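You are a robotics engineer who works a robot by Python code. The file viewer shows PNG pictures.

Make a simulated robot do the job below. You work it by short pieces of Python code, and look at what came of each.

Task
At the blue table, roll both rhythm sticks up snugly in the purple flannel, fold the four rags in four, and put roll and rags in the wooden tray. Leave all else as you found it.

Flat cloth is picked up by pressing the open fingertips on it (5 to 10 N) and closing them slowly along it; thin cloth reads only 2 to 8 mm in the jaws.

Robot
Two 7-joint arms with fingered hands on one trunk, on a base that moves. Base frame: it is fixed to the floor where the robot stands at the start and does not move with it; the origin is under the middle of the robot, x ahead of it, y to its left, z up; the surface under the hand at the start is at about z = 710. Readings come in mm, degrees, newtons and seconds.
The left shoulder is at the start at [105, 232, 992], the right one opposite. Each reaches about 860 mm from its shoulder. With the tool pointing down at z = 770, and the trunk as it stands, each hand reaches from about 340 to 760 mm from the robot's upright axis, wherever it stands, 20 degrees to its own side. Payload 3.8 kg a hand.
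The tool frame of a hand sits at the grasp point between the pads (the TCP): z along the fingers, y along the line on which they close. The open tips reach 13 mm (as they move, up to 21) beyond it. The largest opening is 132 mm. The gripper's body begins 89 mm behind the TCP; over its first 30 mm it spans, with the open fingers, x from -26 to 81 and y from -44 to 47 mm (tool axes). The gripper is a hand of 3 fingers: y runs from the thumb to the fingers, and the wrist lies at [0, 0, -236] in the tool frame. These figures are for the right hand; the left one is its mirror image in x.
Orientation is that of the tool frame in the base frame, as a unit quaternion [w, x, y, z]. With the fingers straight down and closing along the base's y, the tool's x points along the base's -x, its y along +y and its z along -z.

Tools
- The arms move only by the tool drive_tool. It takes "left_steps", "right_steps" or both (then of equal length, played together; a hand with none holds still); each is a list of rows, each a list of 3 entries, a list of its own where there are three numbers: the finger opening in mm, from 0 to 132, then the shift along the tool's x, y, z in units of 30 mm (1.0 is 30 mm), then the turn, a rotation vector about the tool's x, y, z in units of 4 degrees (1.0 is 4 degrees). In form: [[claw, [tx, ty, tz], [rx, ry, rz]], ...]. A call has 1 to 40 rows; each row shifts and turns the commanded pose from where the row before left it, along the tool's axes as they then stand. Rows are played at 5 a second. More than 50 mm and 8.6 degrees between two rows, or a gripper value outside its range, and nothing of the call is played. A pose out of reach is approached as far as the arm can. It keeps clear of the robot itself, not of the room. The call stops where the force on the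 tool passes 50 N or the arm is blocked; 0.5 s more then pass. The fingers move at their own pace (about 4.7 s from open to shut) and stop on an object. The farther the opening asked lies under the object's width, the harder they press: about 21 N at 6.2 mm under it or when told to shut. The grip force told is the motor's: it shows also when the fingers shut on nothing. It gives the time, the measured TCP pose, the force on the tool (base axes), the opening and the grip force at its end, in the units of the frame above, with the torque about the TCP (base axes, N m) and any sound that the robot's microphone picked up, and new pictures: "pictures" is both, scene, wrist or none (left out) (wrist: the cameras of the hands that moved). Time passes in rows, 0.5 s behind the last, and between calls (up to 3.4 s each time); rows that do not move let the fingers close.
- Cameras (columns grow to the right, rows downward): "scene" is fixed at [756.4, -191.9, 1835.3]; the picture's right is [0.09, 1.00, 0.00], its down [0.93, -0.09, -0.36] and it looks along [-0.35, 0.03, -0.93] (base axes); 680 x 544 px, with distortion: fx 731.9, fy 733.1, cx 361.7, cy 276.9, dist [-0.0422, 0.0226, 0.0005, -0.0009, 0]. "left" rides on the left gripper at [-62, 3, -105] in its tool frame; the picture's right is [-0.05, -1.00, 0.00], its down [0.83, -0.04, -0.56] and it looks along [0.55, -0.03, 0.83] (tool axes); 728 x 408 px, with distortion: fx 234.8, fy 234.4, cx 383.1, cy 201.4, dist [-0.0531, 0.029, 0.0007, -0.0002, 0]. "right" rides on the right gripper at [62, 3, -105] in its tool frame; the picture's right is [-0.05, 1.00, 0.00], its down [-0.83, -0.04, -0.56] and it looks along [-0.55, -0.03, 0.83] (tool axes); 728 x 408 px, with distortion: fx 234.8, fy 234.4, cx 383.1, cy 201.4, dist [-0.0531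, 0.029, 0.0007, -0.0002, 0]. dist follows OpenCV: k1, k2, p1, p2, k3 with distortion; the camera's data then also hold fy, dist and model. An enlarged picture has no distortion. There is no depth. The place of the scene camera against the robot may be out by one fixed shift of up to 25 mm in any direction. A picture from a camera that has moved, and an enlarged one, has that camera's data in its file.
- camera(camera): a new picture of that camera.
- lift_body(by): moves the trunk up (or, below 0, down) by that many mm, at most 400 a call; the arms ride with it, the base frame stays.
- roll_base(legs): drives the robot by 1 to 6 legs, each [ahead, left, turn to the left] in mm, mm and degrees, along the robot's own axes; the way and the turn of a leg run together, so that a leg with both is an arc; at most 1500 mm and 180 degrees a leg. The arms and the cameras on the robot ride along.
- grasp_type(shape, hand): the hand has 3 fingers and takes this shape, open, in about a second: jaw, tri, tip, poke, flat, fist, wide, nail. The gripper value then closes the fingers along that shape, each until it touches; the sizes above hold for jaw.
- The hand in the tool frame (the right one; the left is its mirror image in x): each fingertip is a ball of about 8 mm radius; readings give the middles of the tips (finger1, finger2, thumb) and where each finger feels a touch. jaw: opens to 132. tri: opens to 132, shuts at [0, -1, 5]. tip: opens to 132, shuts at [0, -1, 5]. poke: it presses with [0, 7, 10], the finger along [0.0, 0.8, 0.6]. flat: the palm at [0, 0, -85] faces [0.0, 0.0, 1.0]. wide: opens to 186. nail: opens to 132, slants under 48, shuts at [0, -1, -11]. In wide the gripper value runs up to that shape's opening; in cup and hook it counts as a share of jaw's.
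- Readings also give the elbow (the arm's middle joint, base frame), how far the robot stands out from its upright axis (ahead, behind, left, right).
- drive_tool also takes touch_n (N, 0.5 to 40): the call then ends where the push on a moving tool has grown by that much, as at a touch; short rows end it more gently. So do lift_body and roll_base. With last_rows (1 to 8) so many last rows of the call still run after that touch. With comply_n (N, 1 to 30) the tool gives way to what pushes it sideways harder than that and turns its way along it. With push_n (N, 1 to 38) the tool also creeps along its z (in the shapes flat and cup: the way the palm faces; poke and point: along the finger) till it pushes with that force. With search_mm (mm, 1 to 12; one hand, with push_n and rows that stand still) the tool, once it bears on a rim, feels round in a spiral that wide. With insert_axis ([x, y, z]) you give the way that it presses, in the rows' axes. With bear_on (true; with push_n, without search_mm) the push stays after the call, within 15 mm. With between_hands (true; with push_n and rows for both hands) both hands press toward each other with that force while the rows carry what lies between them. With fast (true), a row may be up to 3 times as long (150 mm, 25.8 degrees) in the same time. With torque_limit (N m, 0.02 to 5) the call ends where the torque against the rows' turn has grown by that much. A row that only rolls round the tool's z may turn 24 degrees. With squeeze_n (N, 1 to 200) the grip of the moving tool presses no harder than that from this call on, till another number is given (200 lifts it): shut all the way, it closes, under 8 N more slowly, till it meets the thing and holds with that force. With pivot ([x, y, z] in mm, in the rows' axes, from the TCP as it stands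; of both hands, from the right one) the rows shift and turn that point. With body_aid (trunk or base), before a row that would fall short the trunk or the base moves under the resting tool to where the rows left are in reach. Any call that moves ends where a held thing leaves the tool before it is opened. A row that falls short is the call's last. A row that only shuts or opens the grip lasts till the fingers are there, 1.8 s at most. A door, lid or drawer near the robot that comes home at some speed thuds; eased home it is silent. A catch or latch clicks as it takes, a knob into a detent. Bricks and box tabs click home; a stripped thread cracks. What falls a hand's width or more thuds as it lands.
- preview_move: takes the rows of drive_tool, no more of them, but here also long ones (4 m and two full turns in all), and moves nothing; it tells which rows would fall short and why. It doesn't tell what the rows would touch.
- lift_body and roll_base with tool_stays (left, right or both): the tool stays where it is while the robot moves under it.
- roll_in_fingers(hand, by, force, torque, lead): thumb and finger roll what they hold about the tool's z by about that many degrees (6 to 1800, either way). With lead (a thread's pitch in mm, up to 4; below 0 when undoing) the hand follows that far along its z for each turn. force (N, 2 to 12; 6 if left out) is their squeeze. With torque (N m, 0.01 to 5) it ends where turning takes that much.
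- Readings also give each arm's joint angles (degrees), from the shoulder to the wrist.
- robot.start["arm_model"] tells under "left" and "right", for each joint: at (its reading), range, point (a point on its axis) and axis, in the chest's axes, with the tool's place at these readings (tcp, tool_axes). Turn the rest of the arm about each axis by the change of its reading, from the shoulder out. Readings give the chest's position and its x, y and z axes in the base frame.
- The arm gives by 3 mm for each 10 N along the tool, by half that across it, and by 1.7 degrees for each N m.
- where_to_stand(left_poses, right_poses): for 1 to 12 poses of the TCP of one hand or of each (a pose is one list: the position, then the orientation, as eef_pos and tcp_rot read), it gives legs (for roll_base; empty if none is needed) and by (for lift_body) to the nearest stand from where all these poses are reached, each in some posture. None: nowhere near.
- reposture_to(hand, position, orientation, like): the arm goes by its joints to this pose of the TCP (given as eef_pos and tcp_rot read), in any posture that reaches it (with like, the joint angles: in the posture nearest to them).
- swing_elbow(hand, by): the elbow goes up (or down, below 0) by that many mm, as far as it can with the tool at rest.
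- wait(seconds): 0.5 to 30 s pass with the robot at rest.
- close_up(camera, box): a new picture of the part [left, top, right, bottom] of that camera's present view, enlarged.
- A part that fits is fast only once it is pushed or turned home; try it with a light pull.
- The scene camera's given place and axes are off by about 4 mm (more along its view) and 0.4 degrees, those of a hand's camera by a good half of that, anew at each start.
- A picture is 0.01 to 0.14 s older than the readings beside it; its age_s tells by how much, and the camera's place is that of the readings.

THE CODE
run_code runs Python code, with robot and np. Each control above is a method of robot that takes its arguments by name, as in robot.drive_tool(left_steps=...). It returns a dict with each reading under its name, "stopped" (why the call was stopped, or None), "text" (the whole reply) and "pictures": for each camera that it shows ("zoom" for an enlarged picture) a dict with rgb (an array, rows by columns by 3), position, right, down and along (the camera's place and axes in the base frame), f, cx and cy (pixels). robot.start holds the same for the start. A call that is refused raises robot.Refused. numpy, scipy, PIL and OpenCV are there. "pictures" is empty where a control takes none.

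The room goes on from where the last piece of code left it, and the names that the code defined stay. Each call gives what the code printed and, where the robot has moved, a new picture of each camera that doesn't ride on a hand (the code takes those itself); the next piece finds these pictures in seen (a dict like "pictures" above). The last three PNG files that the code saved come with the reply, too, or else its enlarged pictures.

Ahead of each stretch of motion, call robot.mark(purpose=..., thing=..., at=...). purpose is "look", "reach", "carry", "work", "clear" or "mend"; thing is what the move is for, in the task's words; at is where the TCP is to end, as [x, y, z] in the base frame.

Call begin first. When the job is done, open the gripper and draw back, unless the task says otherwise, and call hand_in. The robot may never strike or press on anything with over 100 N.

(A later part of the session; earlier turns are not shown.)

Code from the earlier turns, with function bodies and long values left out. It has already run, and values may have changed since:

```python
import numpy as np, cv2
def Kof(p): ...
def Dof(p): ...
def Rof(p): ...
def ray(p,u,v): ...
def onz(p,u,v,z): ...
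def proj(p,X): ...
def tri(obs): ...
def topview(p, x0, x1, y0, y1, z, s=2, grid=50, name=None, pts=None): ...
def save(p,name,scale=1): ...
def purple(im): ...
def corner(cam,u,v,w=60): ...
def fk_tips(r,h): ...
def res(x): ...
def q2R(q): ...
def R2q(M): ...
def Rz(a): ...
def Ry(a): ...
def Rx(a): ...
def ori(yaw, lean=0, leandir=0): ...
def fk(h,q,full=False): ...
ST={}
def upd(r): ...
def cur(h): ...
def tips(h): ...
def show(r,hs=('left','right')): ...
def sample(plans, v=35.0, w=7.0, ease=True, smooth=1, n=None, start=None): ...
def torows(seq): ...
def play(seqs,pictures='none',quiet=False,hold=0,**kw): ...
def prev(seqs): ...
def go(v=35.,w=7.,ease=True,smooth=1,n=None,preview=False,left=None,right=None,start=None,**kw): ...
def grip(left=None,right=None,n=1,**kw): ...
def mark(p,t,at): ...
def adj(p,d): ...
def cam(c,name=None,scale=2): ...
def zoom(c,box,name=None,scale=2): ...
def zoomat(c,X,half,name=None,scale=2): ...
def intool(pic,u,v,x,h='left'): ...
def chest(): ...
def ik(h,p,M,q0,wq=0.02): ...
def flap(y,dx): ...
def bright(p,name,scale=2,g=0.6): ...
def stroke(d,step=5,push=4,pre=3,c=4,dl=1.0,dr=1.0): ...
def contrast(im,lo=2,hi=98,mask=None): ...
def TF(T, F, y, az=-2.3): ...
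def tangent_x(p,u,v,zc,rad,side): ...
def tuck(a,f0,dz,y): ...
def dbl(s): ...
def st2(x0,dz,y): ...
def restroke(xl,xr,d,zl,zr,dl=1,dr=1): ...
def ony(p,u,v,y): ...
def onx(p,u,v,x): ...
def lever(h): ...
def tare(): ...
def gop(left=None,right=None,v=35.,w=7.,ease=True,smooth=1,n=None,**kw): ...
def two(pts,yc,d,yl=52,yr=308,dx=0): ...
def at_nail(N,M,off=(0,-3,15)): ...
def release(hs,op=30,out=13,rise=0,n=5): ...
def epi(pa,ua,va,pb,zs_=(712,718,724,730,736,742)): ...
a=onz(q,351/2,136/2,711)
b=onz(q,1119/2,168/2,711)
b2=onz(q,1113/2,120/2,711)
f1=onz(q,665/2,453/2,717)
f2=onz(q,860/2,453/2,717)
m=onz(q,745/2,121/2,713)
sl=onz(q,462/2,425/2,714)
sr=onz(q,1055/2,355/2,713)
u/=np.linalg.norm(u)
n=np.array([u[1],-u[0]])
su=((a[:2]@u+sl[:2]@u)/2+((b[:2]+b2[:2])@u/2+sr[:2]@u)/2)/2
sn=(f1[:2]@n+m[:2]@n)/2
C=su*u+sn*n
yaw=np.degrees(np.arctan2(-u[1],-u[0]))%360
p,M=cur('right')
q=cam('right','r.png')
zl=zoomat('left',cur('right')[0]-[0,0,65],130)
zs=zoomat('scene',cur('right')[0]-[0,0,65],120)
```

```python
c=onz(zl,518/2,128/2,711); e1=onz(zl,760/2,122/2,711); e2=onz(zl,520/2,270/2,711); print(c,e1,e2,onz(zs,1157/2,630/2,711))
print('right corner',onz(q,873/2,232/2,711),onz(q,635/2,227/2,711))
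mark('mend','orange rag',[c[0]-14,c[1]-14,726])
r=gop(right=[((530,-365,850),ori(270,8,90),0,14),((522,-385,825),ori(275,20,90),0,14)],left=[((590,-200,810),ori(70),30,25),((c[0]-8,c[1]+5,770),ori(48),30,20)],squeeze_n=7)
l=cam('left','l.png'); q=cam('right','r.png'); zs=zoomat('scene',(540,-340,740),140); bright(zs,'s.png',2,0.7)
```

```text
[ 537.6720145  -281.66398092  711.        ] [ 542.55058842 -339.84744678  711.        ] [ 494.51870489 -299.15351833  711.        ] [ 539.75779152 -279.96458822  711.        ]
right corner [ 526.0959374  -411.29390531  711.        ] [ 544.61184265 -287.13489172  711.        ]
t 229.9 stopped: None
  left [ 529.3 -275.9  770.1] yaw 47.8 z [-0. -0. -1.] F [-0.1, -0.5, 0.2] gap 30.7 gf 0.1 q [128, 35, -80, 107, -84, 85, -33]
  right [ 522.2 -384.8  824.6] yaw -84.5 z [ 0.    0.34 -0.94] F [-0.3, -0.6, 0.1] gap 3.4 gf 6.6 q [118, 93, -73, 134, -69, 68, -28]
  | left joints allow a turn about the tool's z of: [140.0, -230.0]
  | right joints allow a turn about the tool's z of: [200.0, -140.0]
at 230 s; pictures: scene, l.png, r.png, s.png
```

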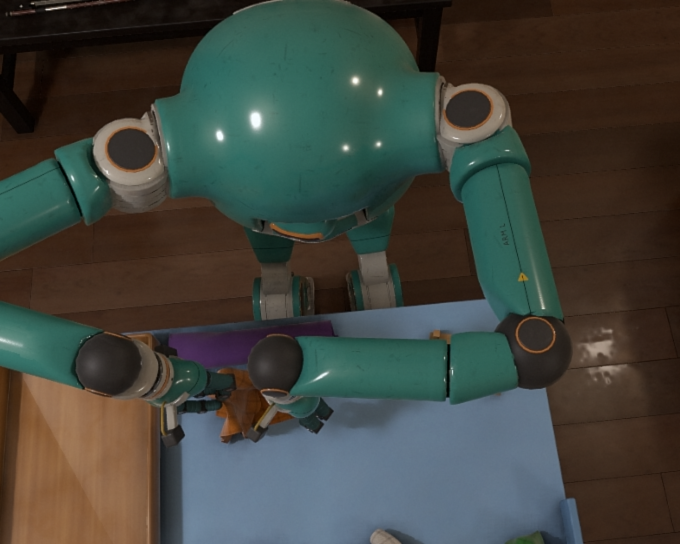

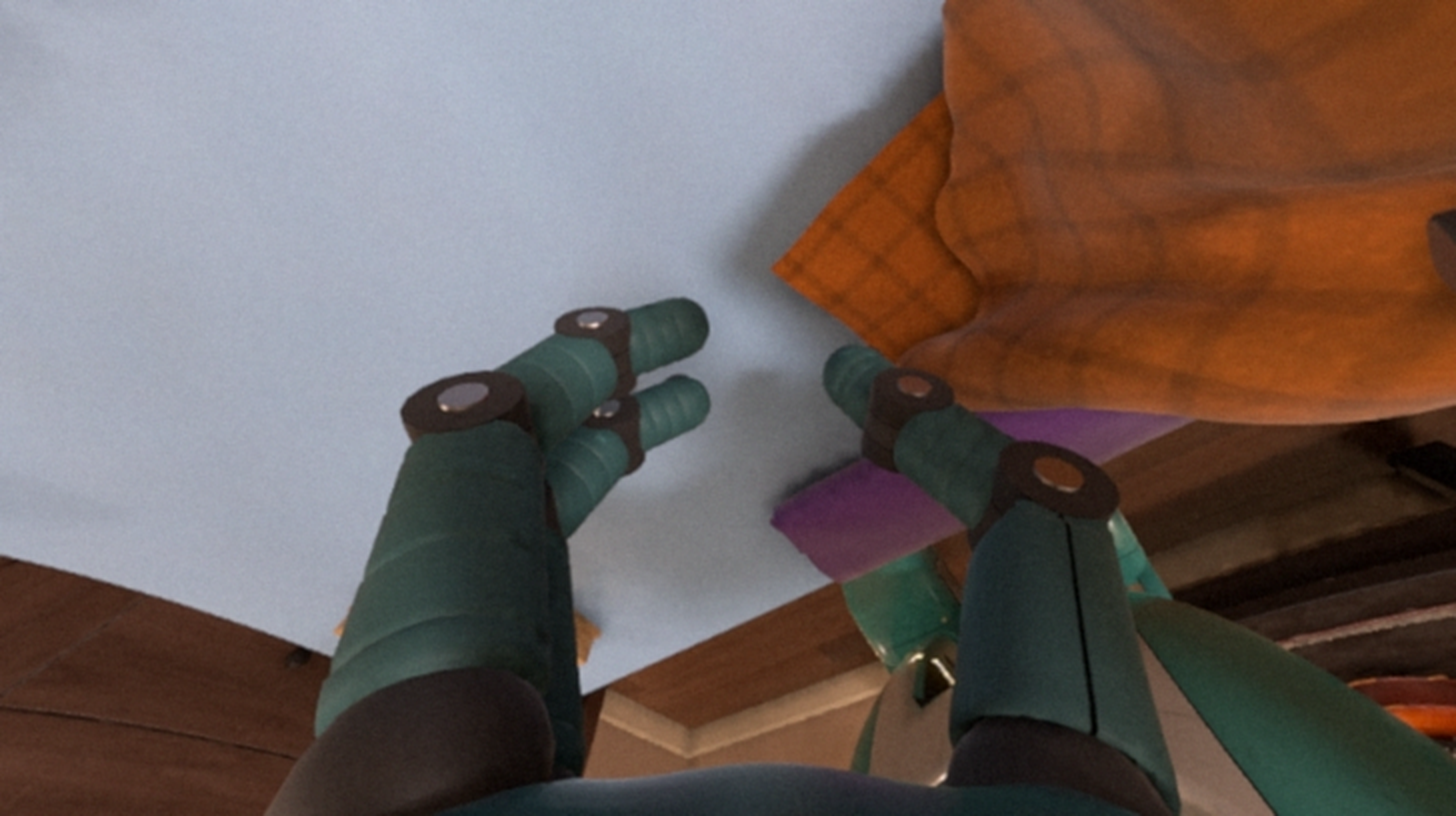

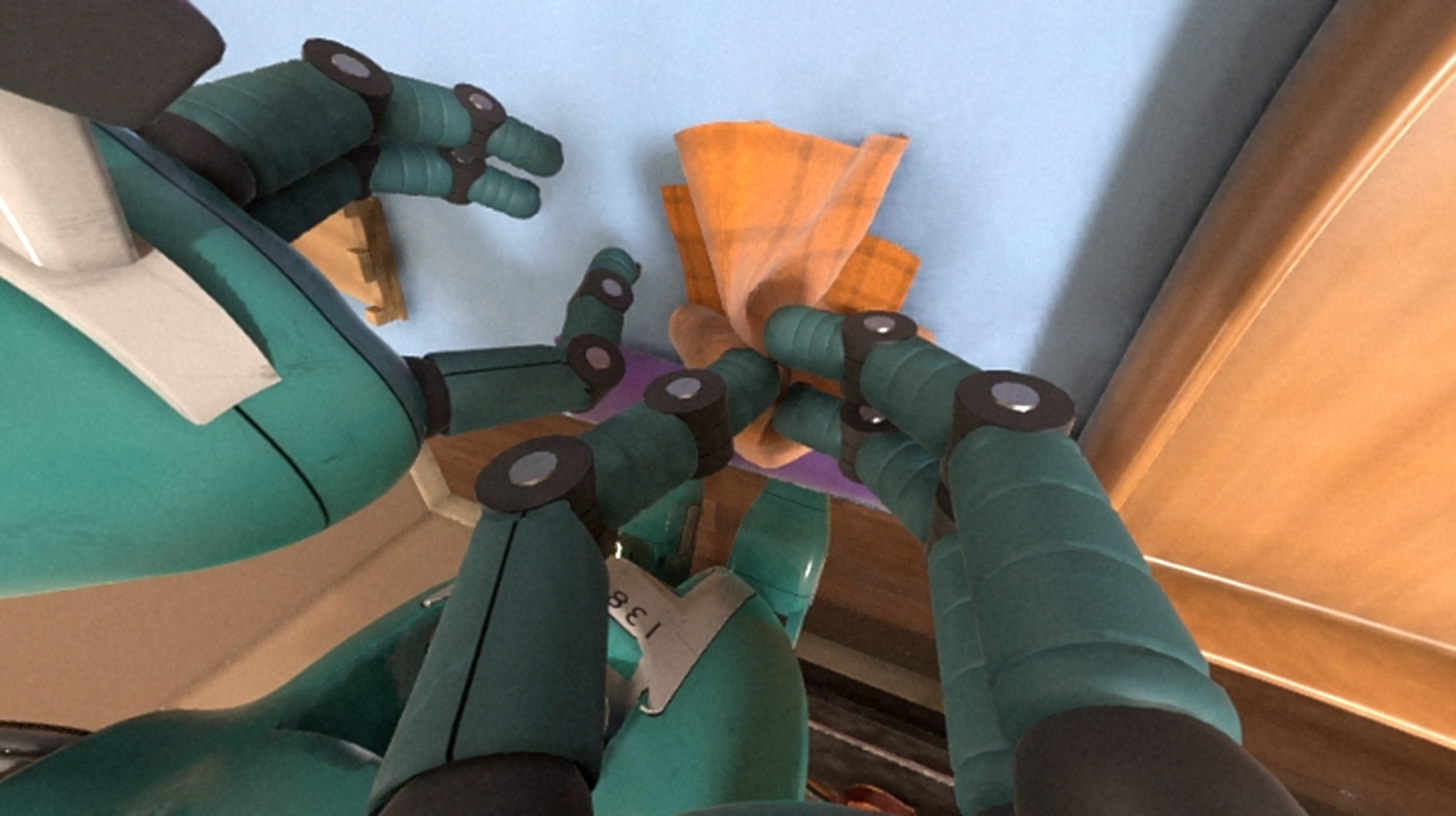

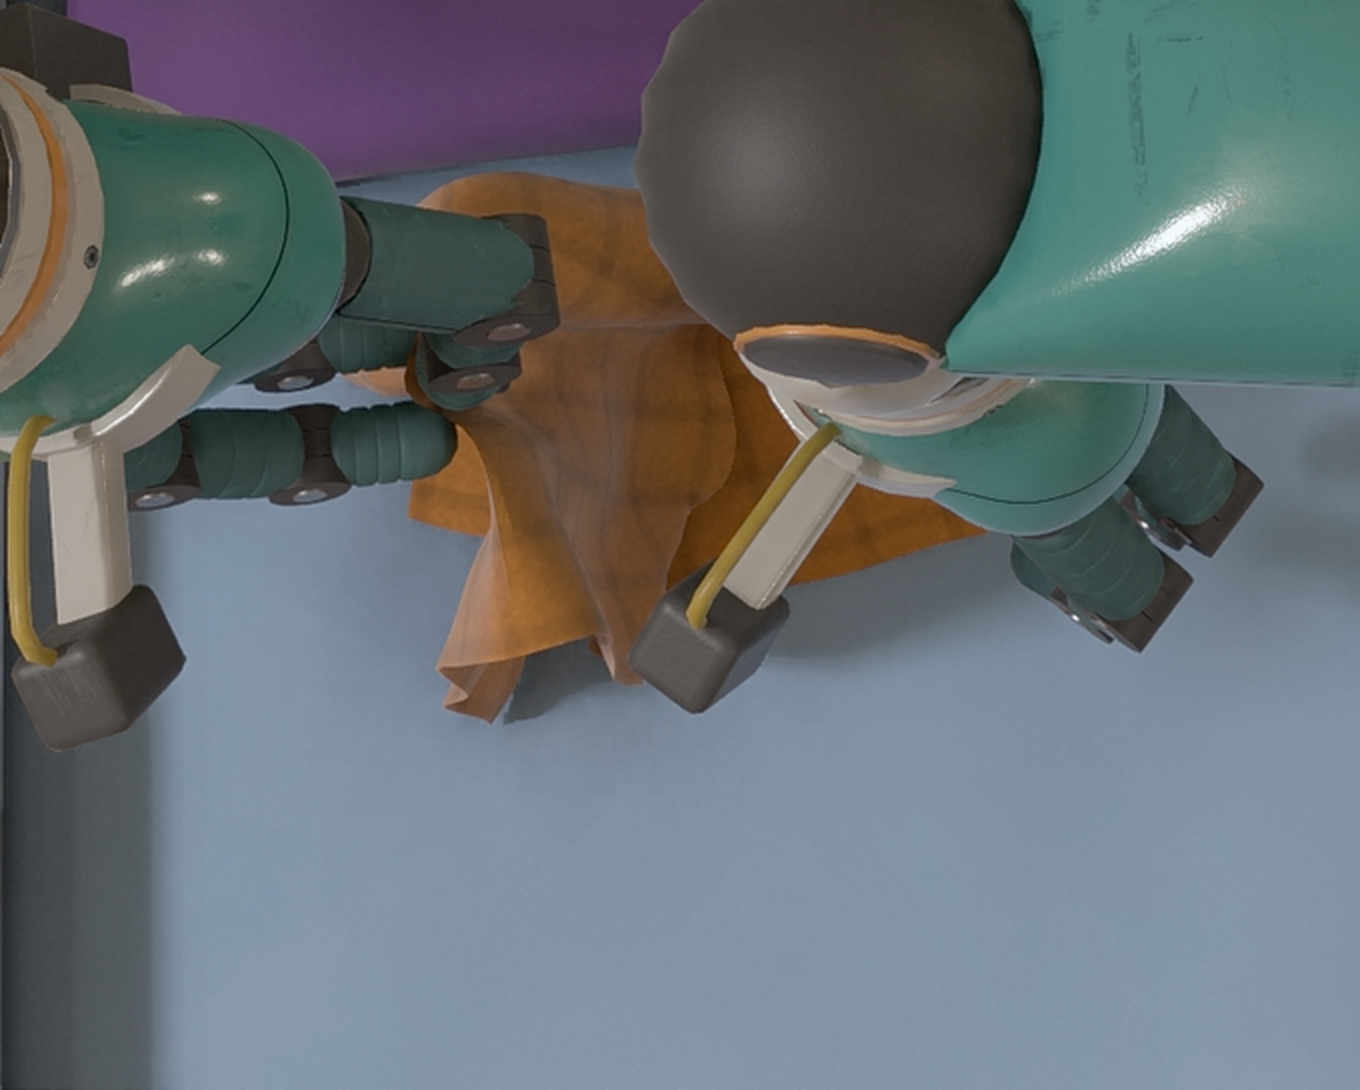

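```python
def corner(p,tip,a,b,z=711,sc=2):
    c=onz(p,tip[0]/sc,tip[1]/sc,z); d=0
    for e in(a,b):
        v=(onz(p,e[0]/sc,e[1]/sc,z)-c)[:2]; d=d+v/np.linalg.norm(v)
    d/=np.linalg.norm(d); print('tip',c.round(1),'inward az',round(np.degrees(np.arctan2(d[1],d[0]))%360)); return c,d
TILT={'left':0.4,'right':-0.2}
def shut(hs,push=9,sq=7):
    for k in range(3):
        r=grip(**{h:0 for h in hs},n=2,push_n=push,squeeze_n=sq)
        hs=[h for h in hs if ST[h+'_finger_gap']>7]
        if not hs: return True
        push=max(3,push-3)
    return False
c,d=corner(l,(772,268),(880,152),(880,352))
P=c[:2]+d*21.5; yaw=np.degrees(np.arctan2(-d[1],-d[0]))%360
r=gop(left=[((P[0]+3,P[1]+5,745),ori(yaw,TILT['left'],yaw),31,14),((P[0],P[1],728.5),None,31,9)]); tare()
r=grip(left=31,n=4,push_n=9); print(lever('left'))
zl=zoomat('left',cur('left')[0]-[0,0,10],60); bright(zl,'l0.png',2,0.7)
print(shut(['left']))
zl=zoomat('left',cur('left')[0]-[0,0,10],60); bright(zl,'l.png',2,0.7)
```

```text
tip [ 536.6 -284.5  711. ] inward az 236
t 231.6 stopped: None
  left [ 524.7 -302.5  728.5] yaw 55.6 z [ 0.01  0.01 -1.  ] F [0.0, -0.3, -0.2] gap 31.0 gf 0.0 q [126, 29, -84, 103, -89, 83, -23]
  | left joints allow a turn about the tool's z of: [140.0, -190.0]
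t 232.8 stopped: None
  left [ 524.1 -303.7  723.3] yaw 55.6 z [ 0.01  0.   -1.  ] F [-1.4, 0.4, 9.1] gap 32.4 gf 0.0 q [125, 29, -84, 103, -89, 82, -23]
  | left_mean force: [-0.92, -0.35, 5.23]
  | right_mean force: [-0.15, -0.51, -0.1]
  | left joints allow a turn about the tool's z of: [140.0, -190.0]
Fz 9.1 lever y -19 x -3
t 234.9 stopped: None
  left [ 524.7 -303.6  723.3] yaw 55.6 z [ 0.01  0.01 -1.  ] F [-0.6, -1.3, 7.4] gap 0.0 gf 7.2 q [125, 29, -84, 103, -89, 82, -23]
  | left_mean force: [-0.4, -0.95, 7.45]
  | left_touch: [[-7.4, 2.4, 12.9], [16.1, 2.5, 14.4], -]
  | right_mean force: [-0.14, -0.52, -0.09]
  | left joints allow a turn about the tool's z of: [140.0, -190.0]
True
at 235 s; pictures: scene, l0.png, l.png
```

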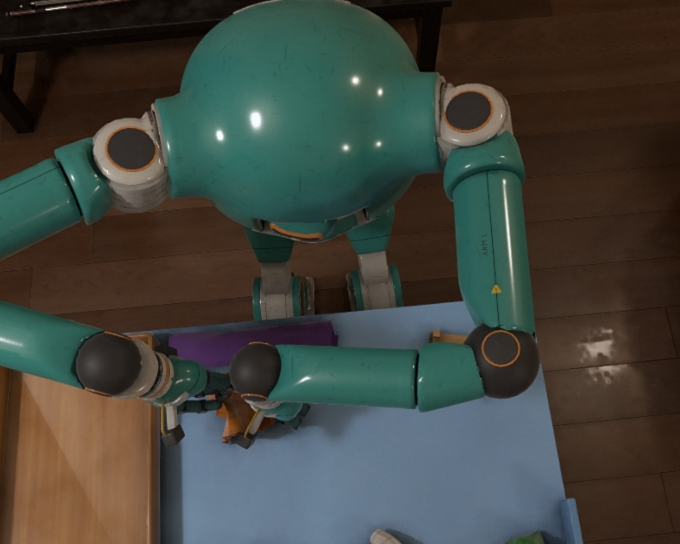

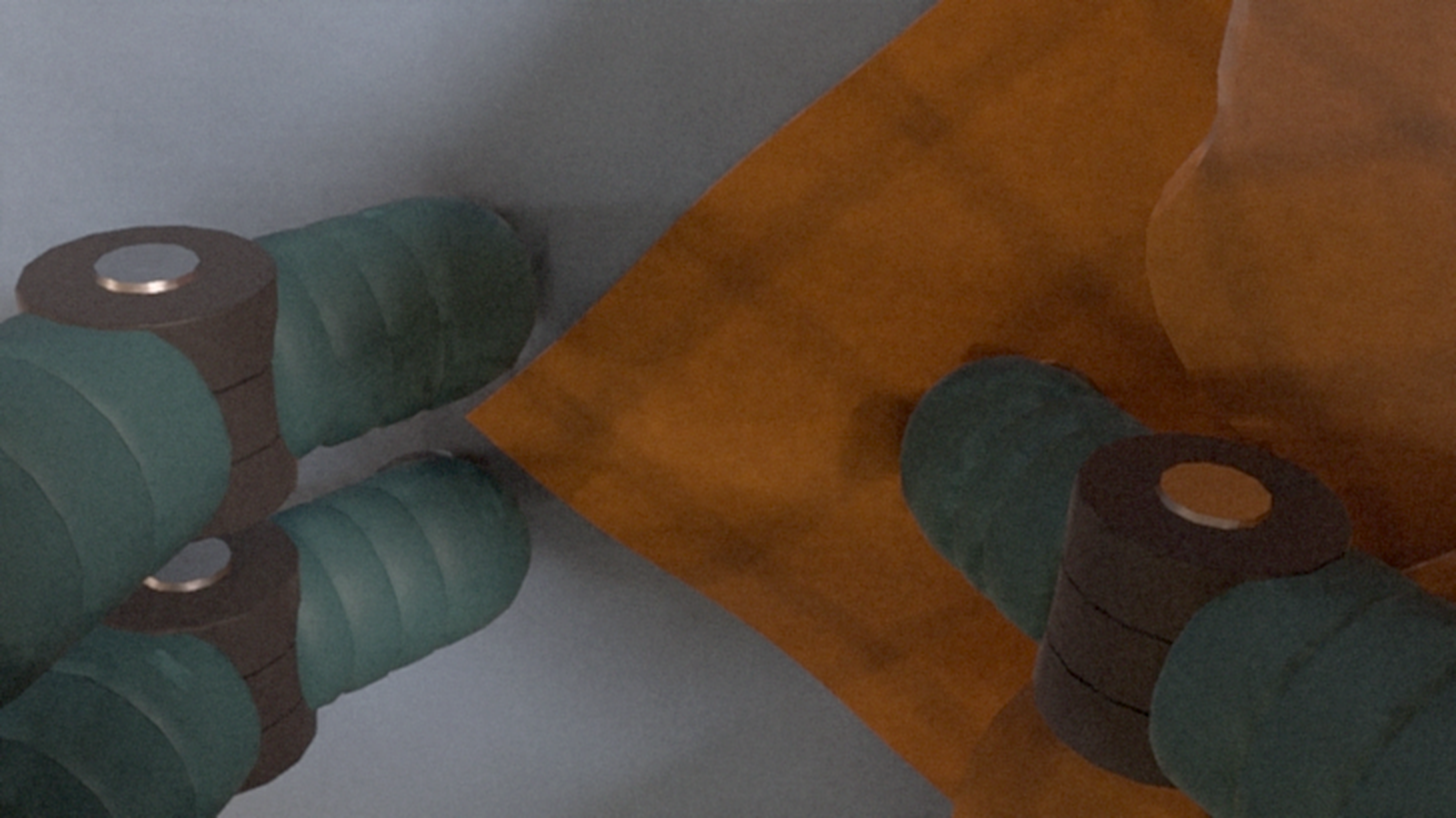

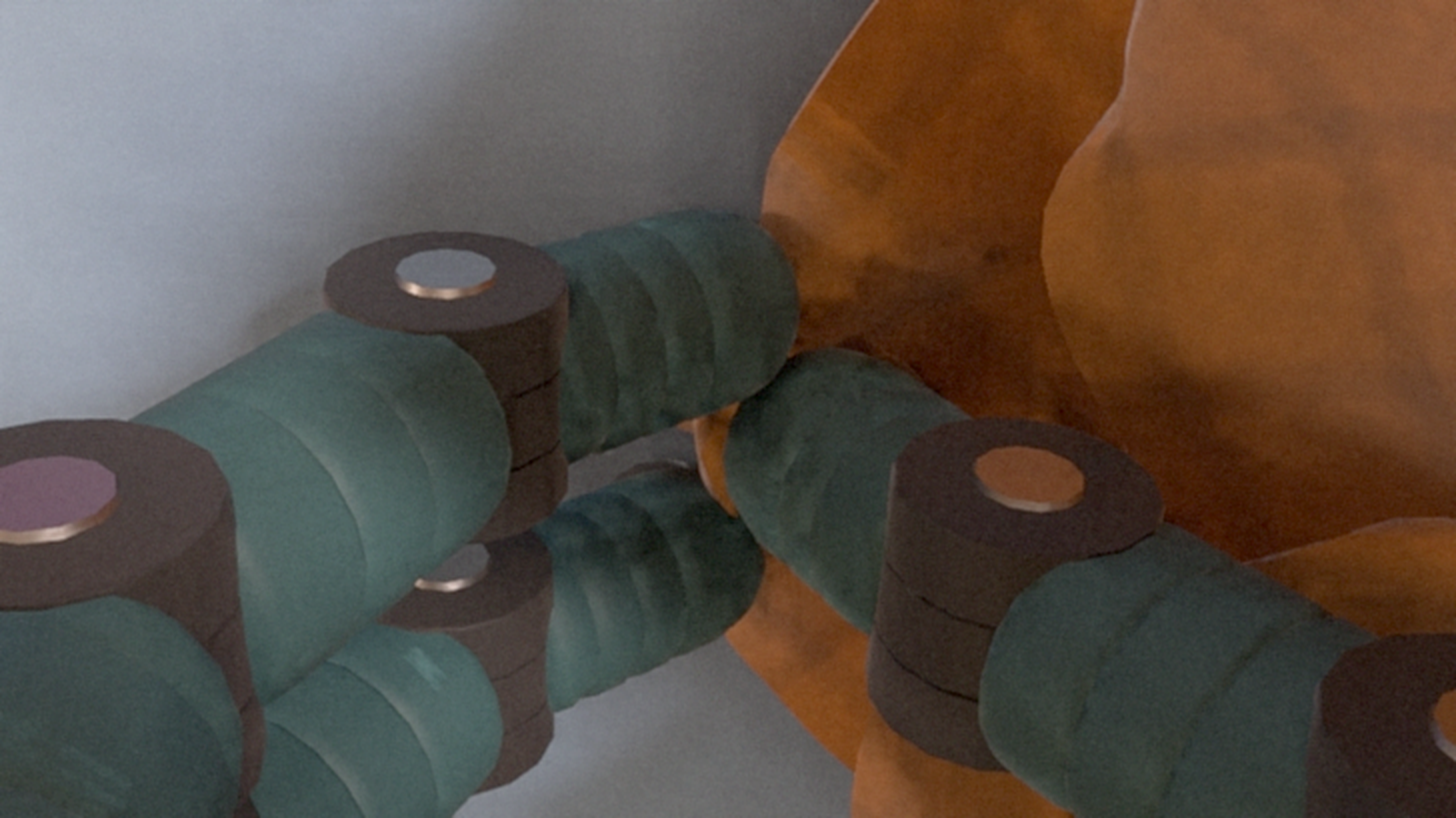

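```python
p,M=cur('left')
r=gop(left=[(p+[3,8,18],M,0,7)],squeeze_n=7,ease=False)
zl=zoomat('left',cur('left')[0]-[0,0,10],70); bright(zl,'l.png',2,0.7); zr=zoomat('right',cur('left')[0]-[0,0,10],60); bright(zr,'r.png',2,0.7)
```

```text
t 236.0 stopped: None
  left [ 527.4 -294.   737.6] yaw 55.6 z [ 0.01  0.01 -1.  ] F [-0.1, -0.7, -0.3] gap 0.0 gf 6.8 q [126, 31, -83, 104, -88, 83, -24]
  | left joints allow a turn about the tool's z of: [140.0, -220.0]
  err left [-0.3  1.6 -3.7] 0.3
at 236 s; pictures: scene, l.png, r.png
```

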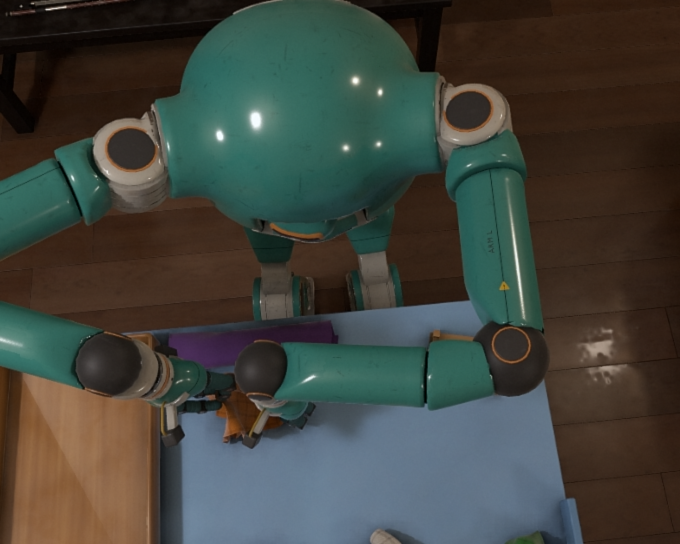

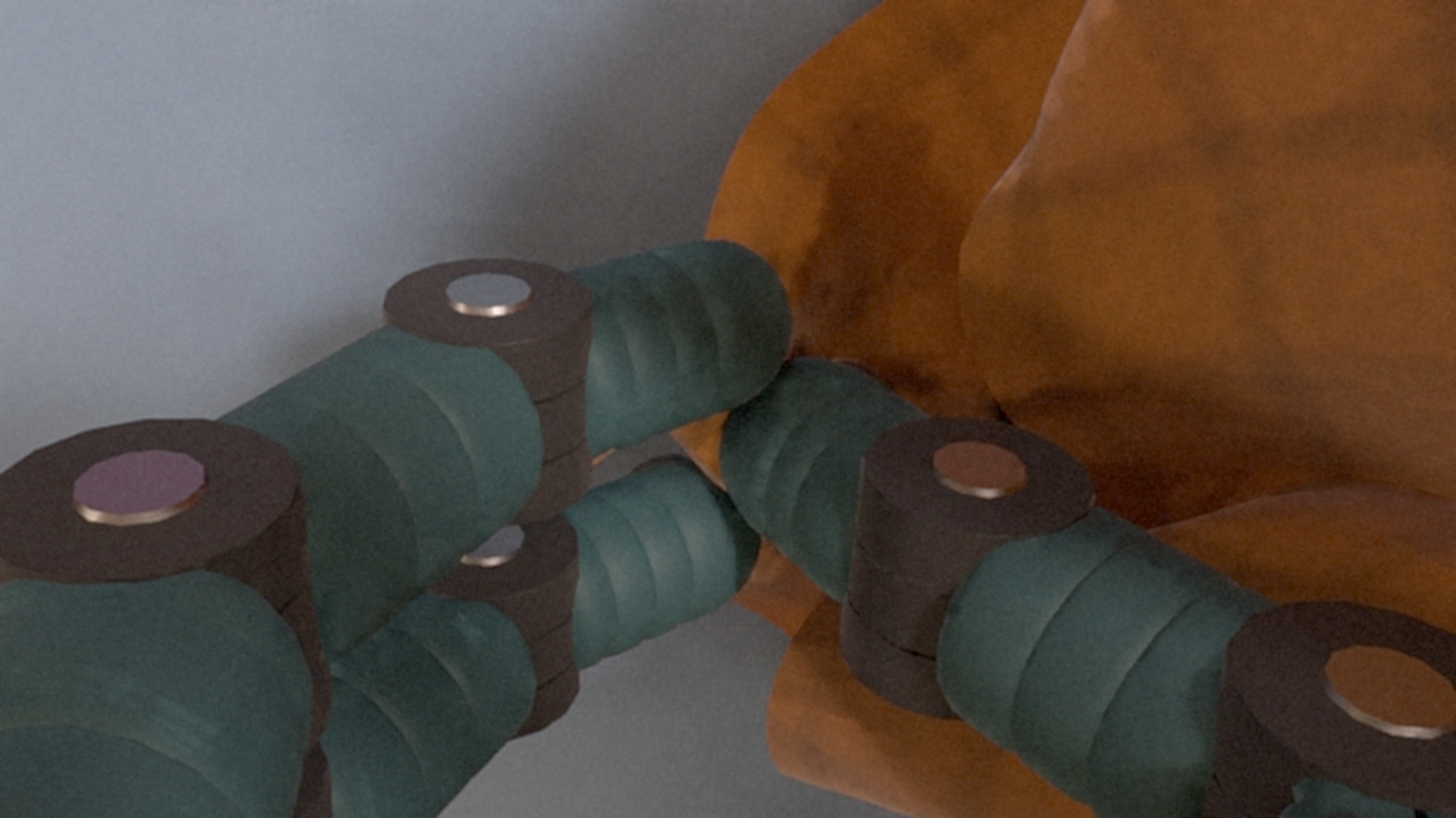

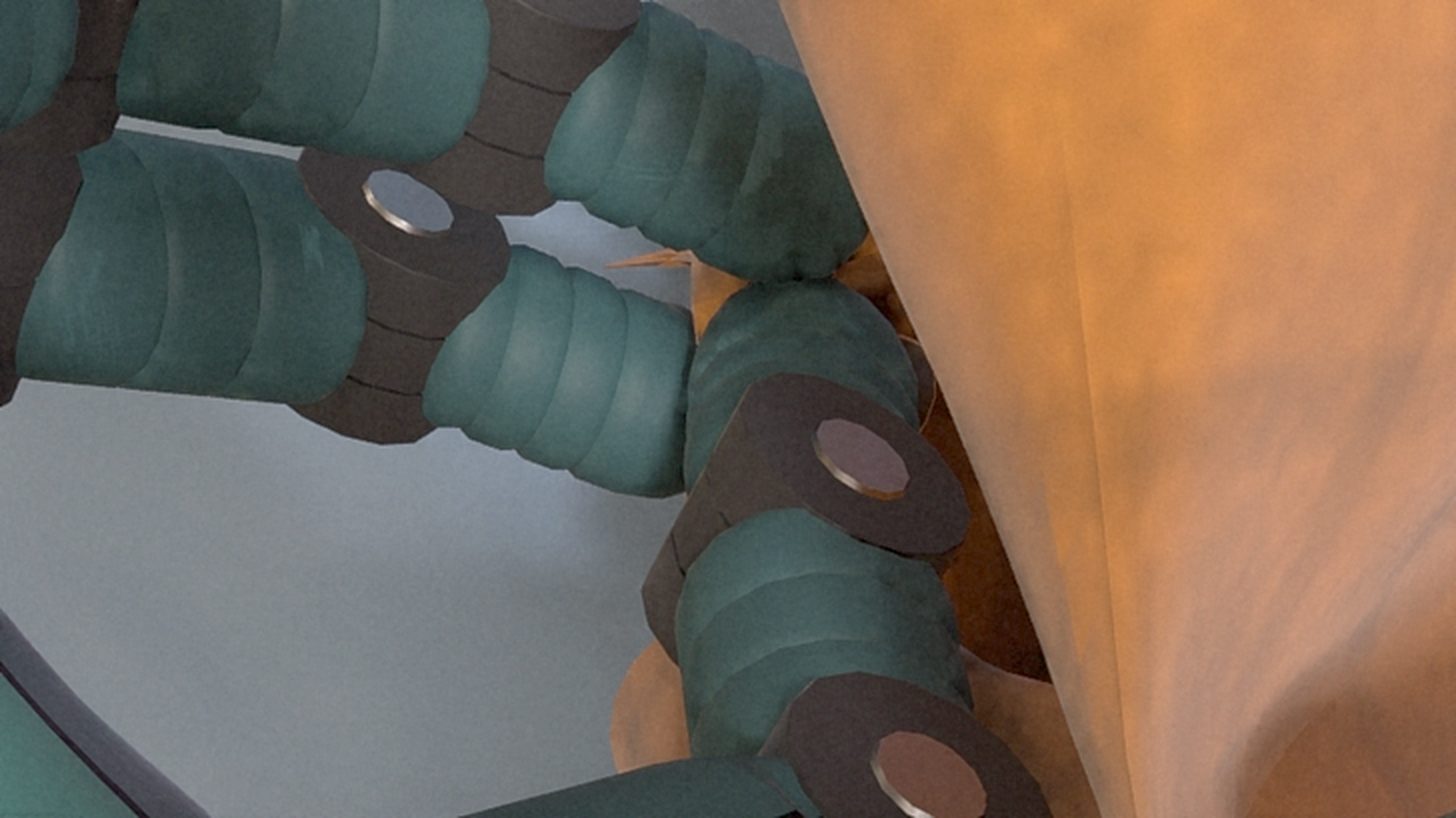

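```python
r=gop(left=[((545,-245,745),ori(55),0,14),((570,-203,748),ori(52),0,14)],right=[((512,-345,812),ori(275,20,90),0,14),((500,-305,775),ori(275,20,90),0,14)],squeeze_n=7)
l=cam('left','l.png'); q=cam('right','r.png'); zs=zoomat('scene',(540,-320,740),160); bright(zs,'s.png',2,0.7)
```

```text
t 238.3 stopped: None
  left [ 569.6 -203.5  747.7] yaw 52.2 z [ 0. -0. -1.] F [-0.2, -0.7, 0.0] gap 0.0 gf 7.1 q [122, 47, -81, 110, -87, 84, -38]
  right [ 499.8 -305.2  774.9] yaw -84.5 z [ 0.    0.34 -0.94] F [-0.1, -0.6, -0.1] gap 3.4 gf 7.2 q [117, 76, -77, 138, -85, 63, -7]
  | left joints allow a turn about the tool's z of: [130.0, -210.0]
  | right joints allow a turn about the tool's z of: [180.0, -160.0]
at 238 s; pictures: scene, l.png, r.png, s.png
```

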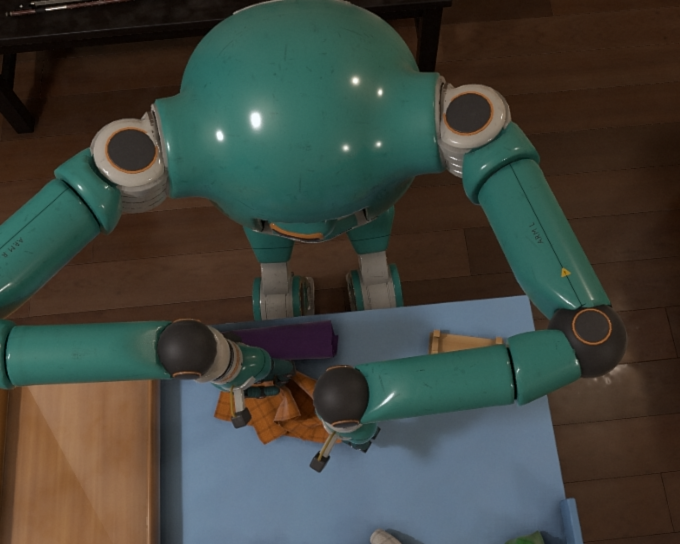

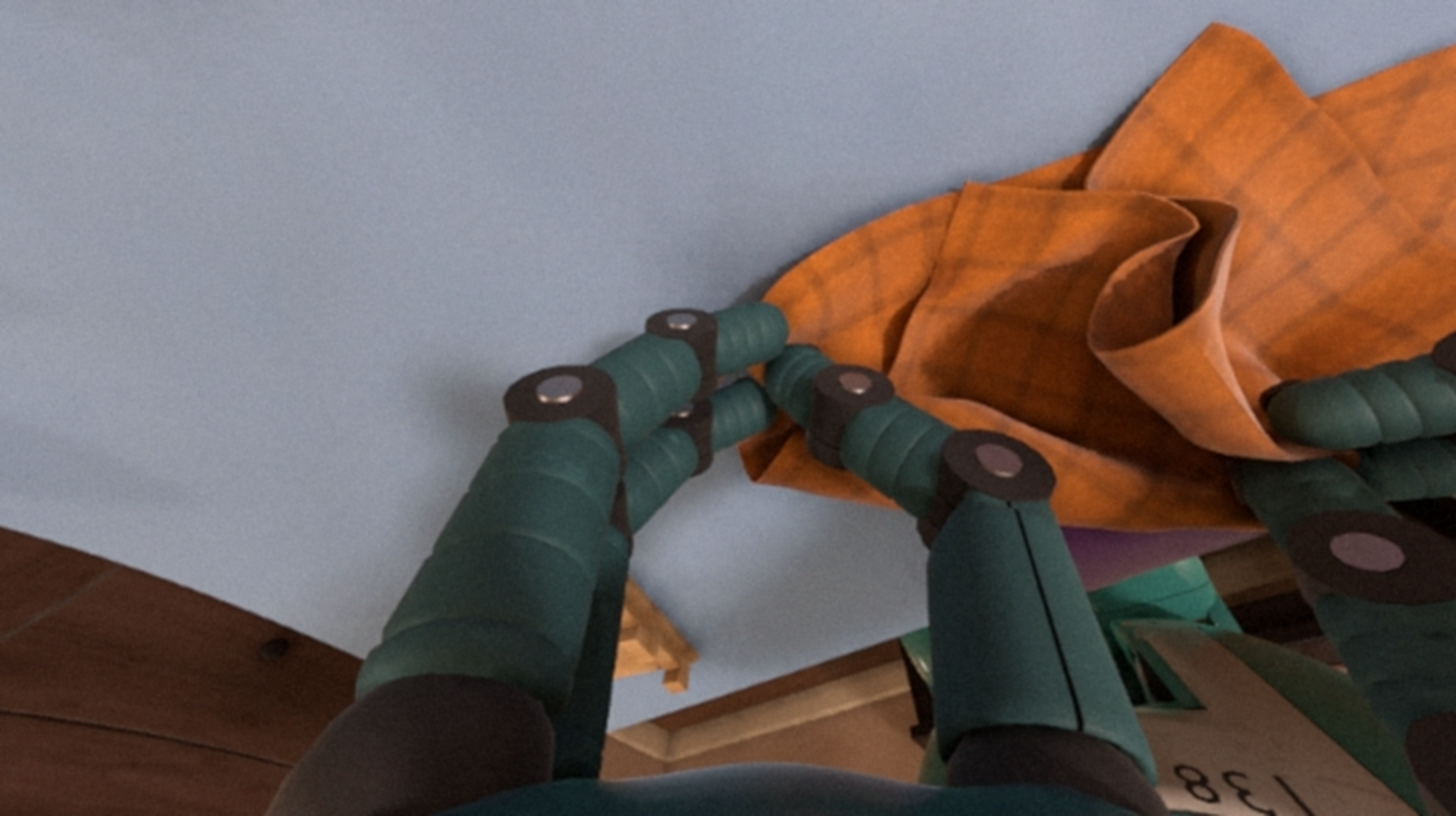

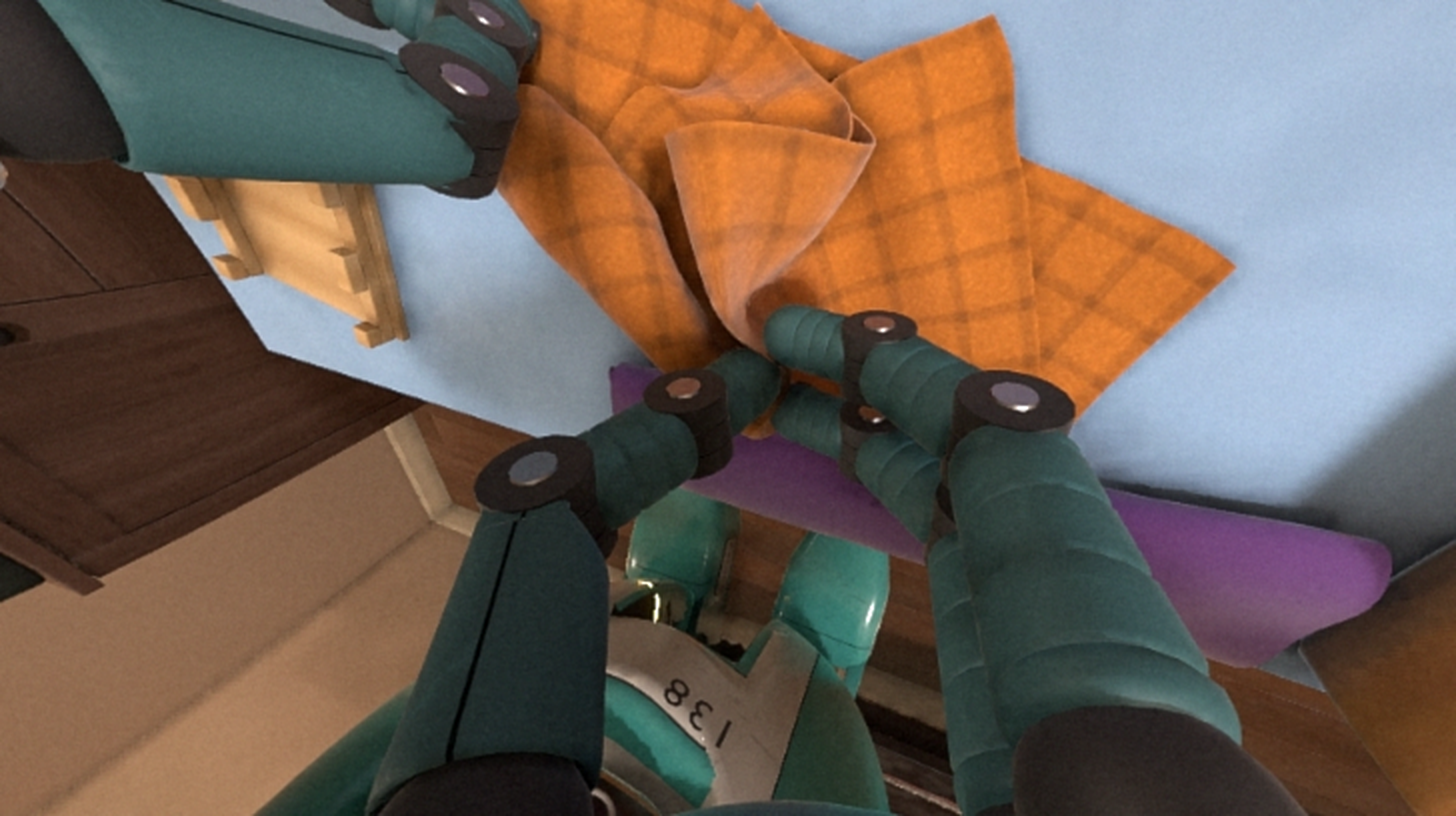

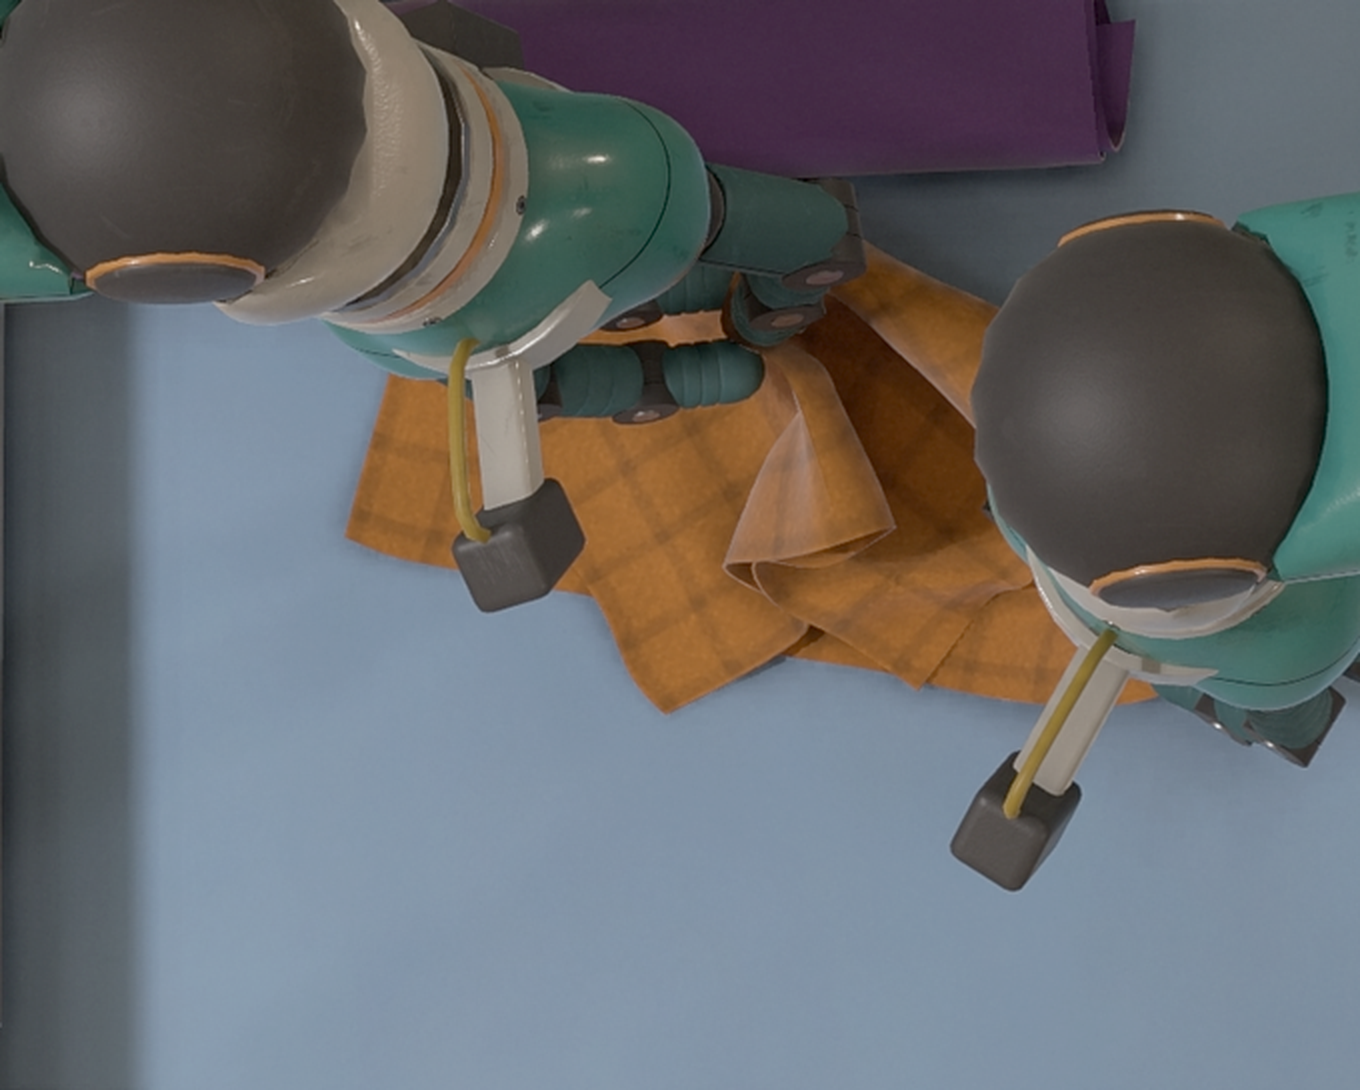

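```python
c,d=corner(q,(1235,267),(1100,188),(1110,385))
P=c[:2]+d*23; yaw=np.degrees(np.arctan2(-d[1],-d[0]))%360
r=gop(right=[((503,-293,798),ori(275,20,90),0,12)],squeeze_n=7,ease=False)
r=grip(right=32)
mark('mend','orange rag',[P[0],P[1],726])
r=gop(right=[((510,-345,805),ori(285,10,90),32,20),((P[0]+2,P[1]-4,765),ori(yaw),32,18)])
q=cam('right','r.png'); zs=zoomat('scene',(540,-320,740),160); bright(zs,'s.png',2,0.7)
```

```text
tip [ 528.3 -418.   711. ] inward az 114
t 239.6 stopped: None
  right [ 502.9 -293.1  797.5] yaw -84.3 z [-0.01  0.34 -0.94] F [-0.1, -0.7, 0.0] gap 3.4 gf 7.3 q [120, 75, -75, 136, -80, 65, -8]
  | right joints allow a turn about the tool's z of: [180.0, -160.0]
t 240.6 stopped: None
  right [ 502.9 -292.9  797.6] yaw -84.3 z [-0.01  0.34 -0.94] F [-0.3, -0.5, 0.1] gap 29.8 gf 0.1 q [120, 75, -75, 136, -80, 65, -8]
  | left_mean force: [-0.06, -0.58, 0.05]
  | right_mean force: [-0.2, -0.74, -0.06]
  | right joints allow a turn about the tool's z of: [180.0, -160.0]
t 242.8 stopped: None
  right [ 520.1 -401.4  765.2] yaw -65.9 z [-0. -0. -1.] F [-0.1, -0.5, 0.1] gap 30.0 gf 0.0 q [120, 79, -81, 134, -84, 82, -32]
  | right joints allow a turn about the tool's z of: [200.0, -140.0]
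at 243 s; pictures: scene, r.png, s.png
```

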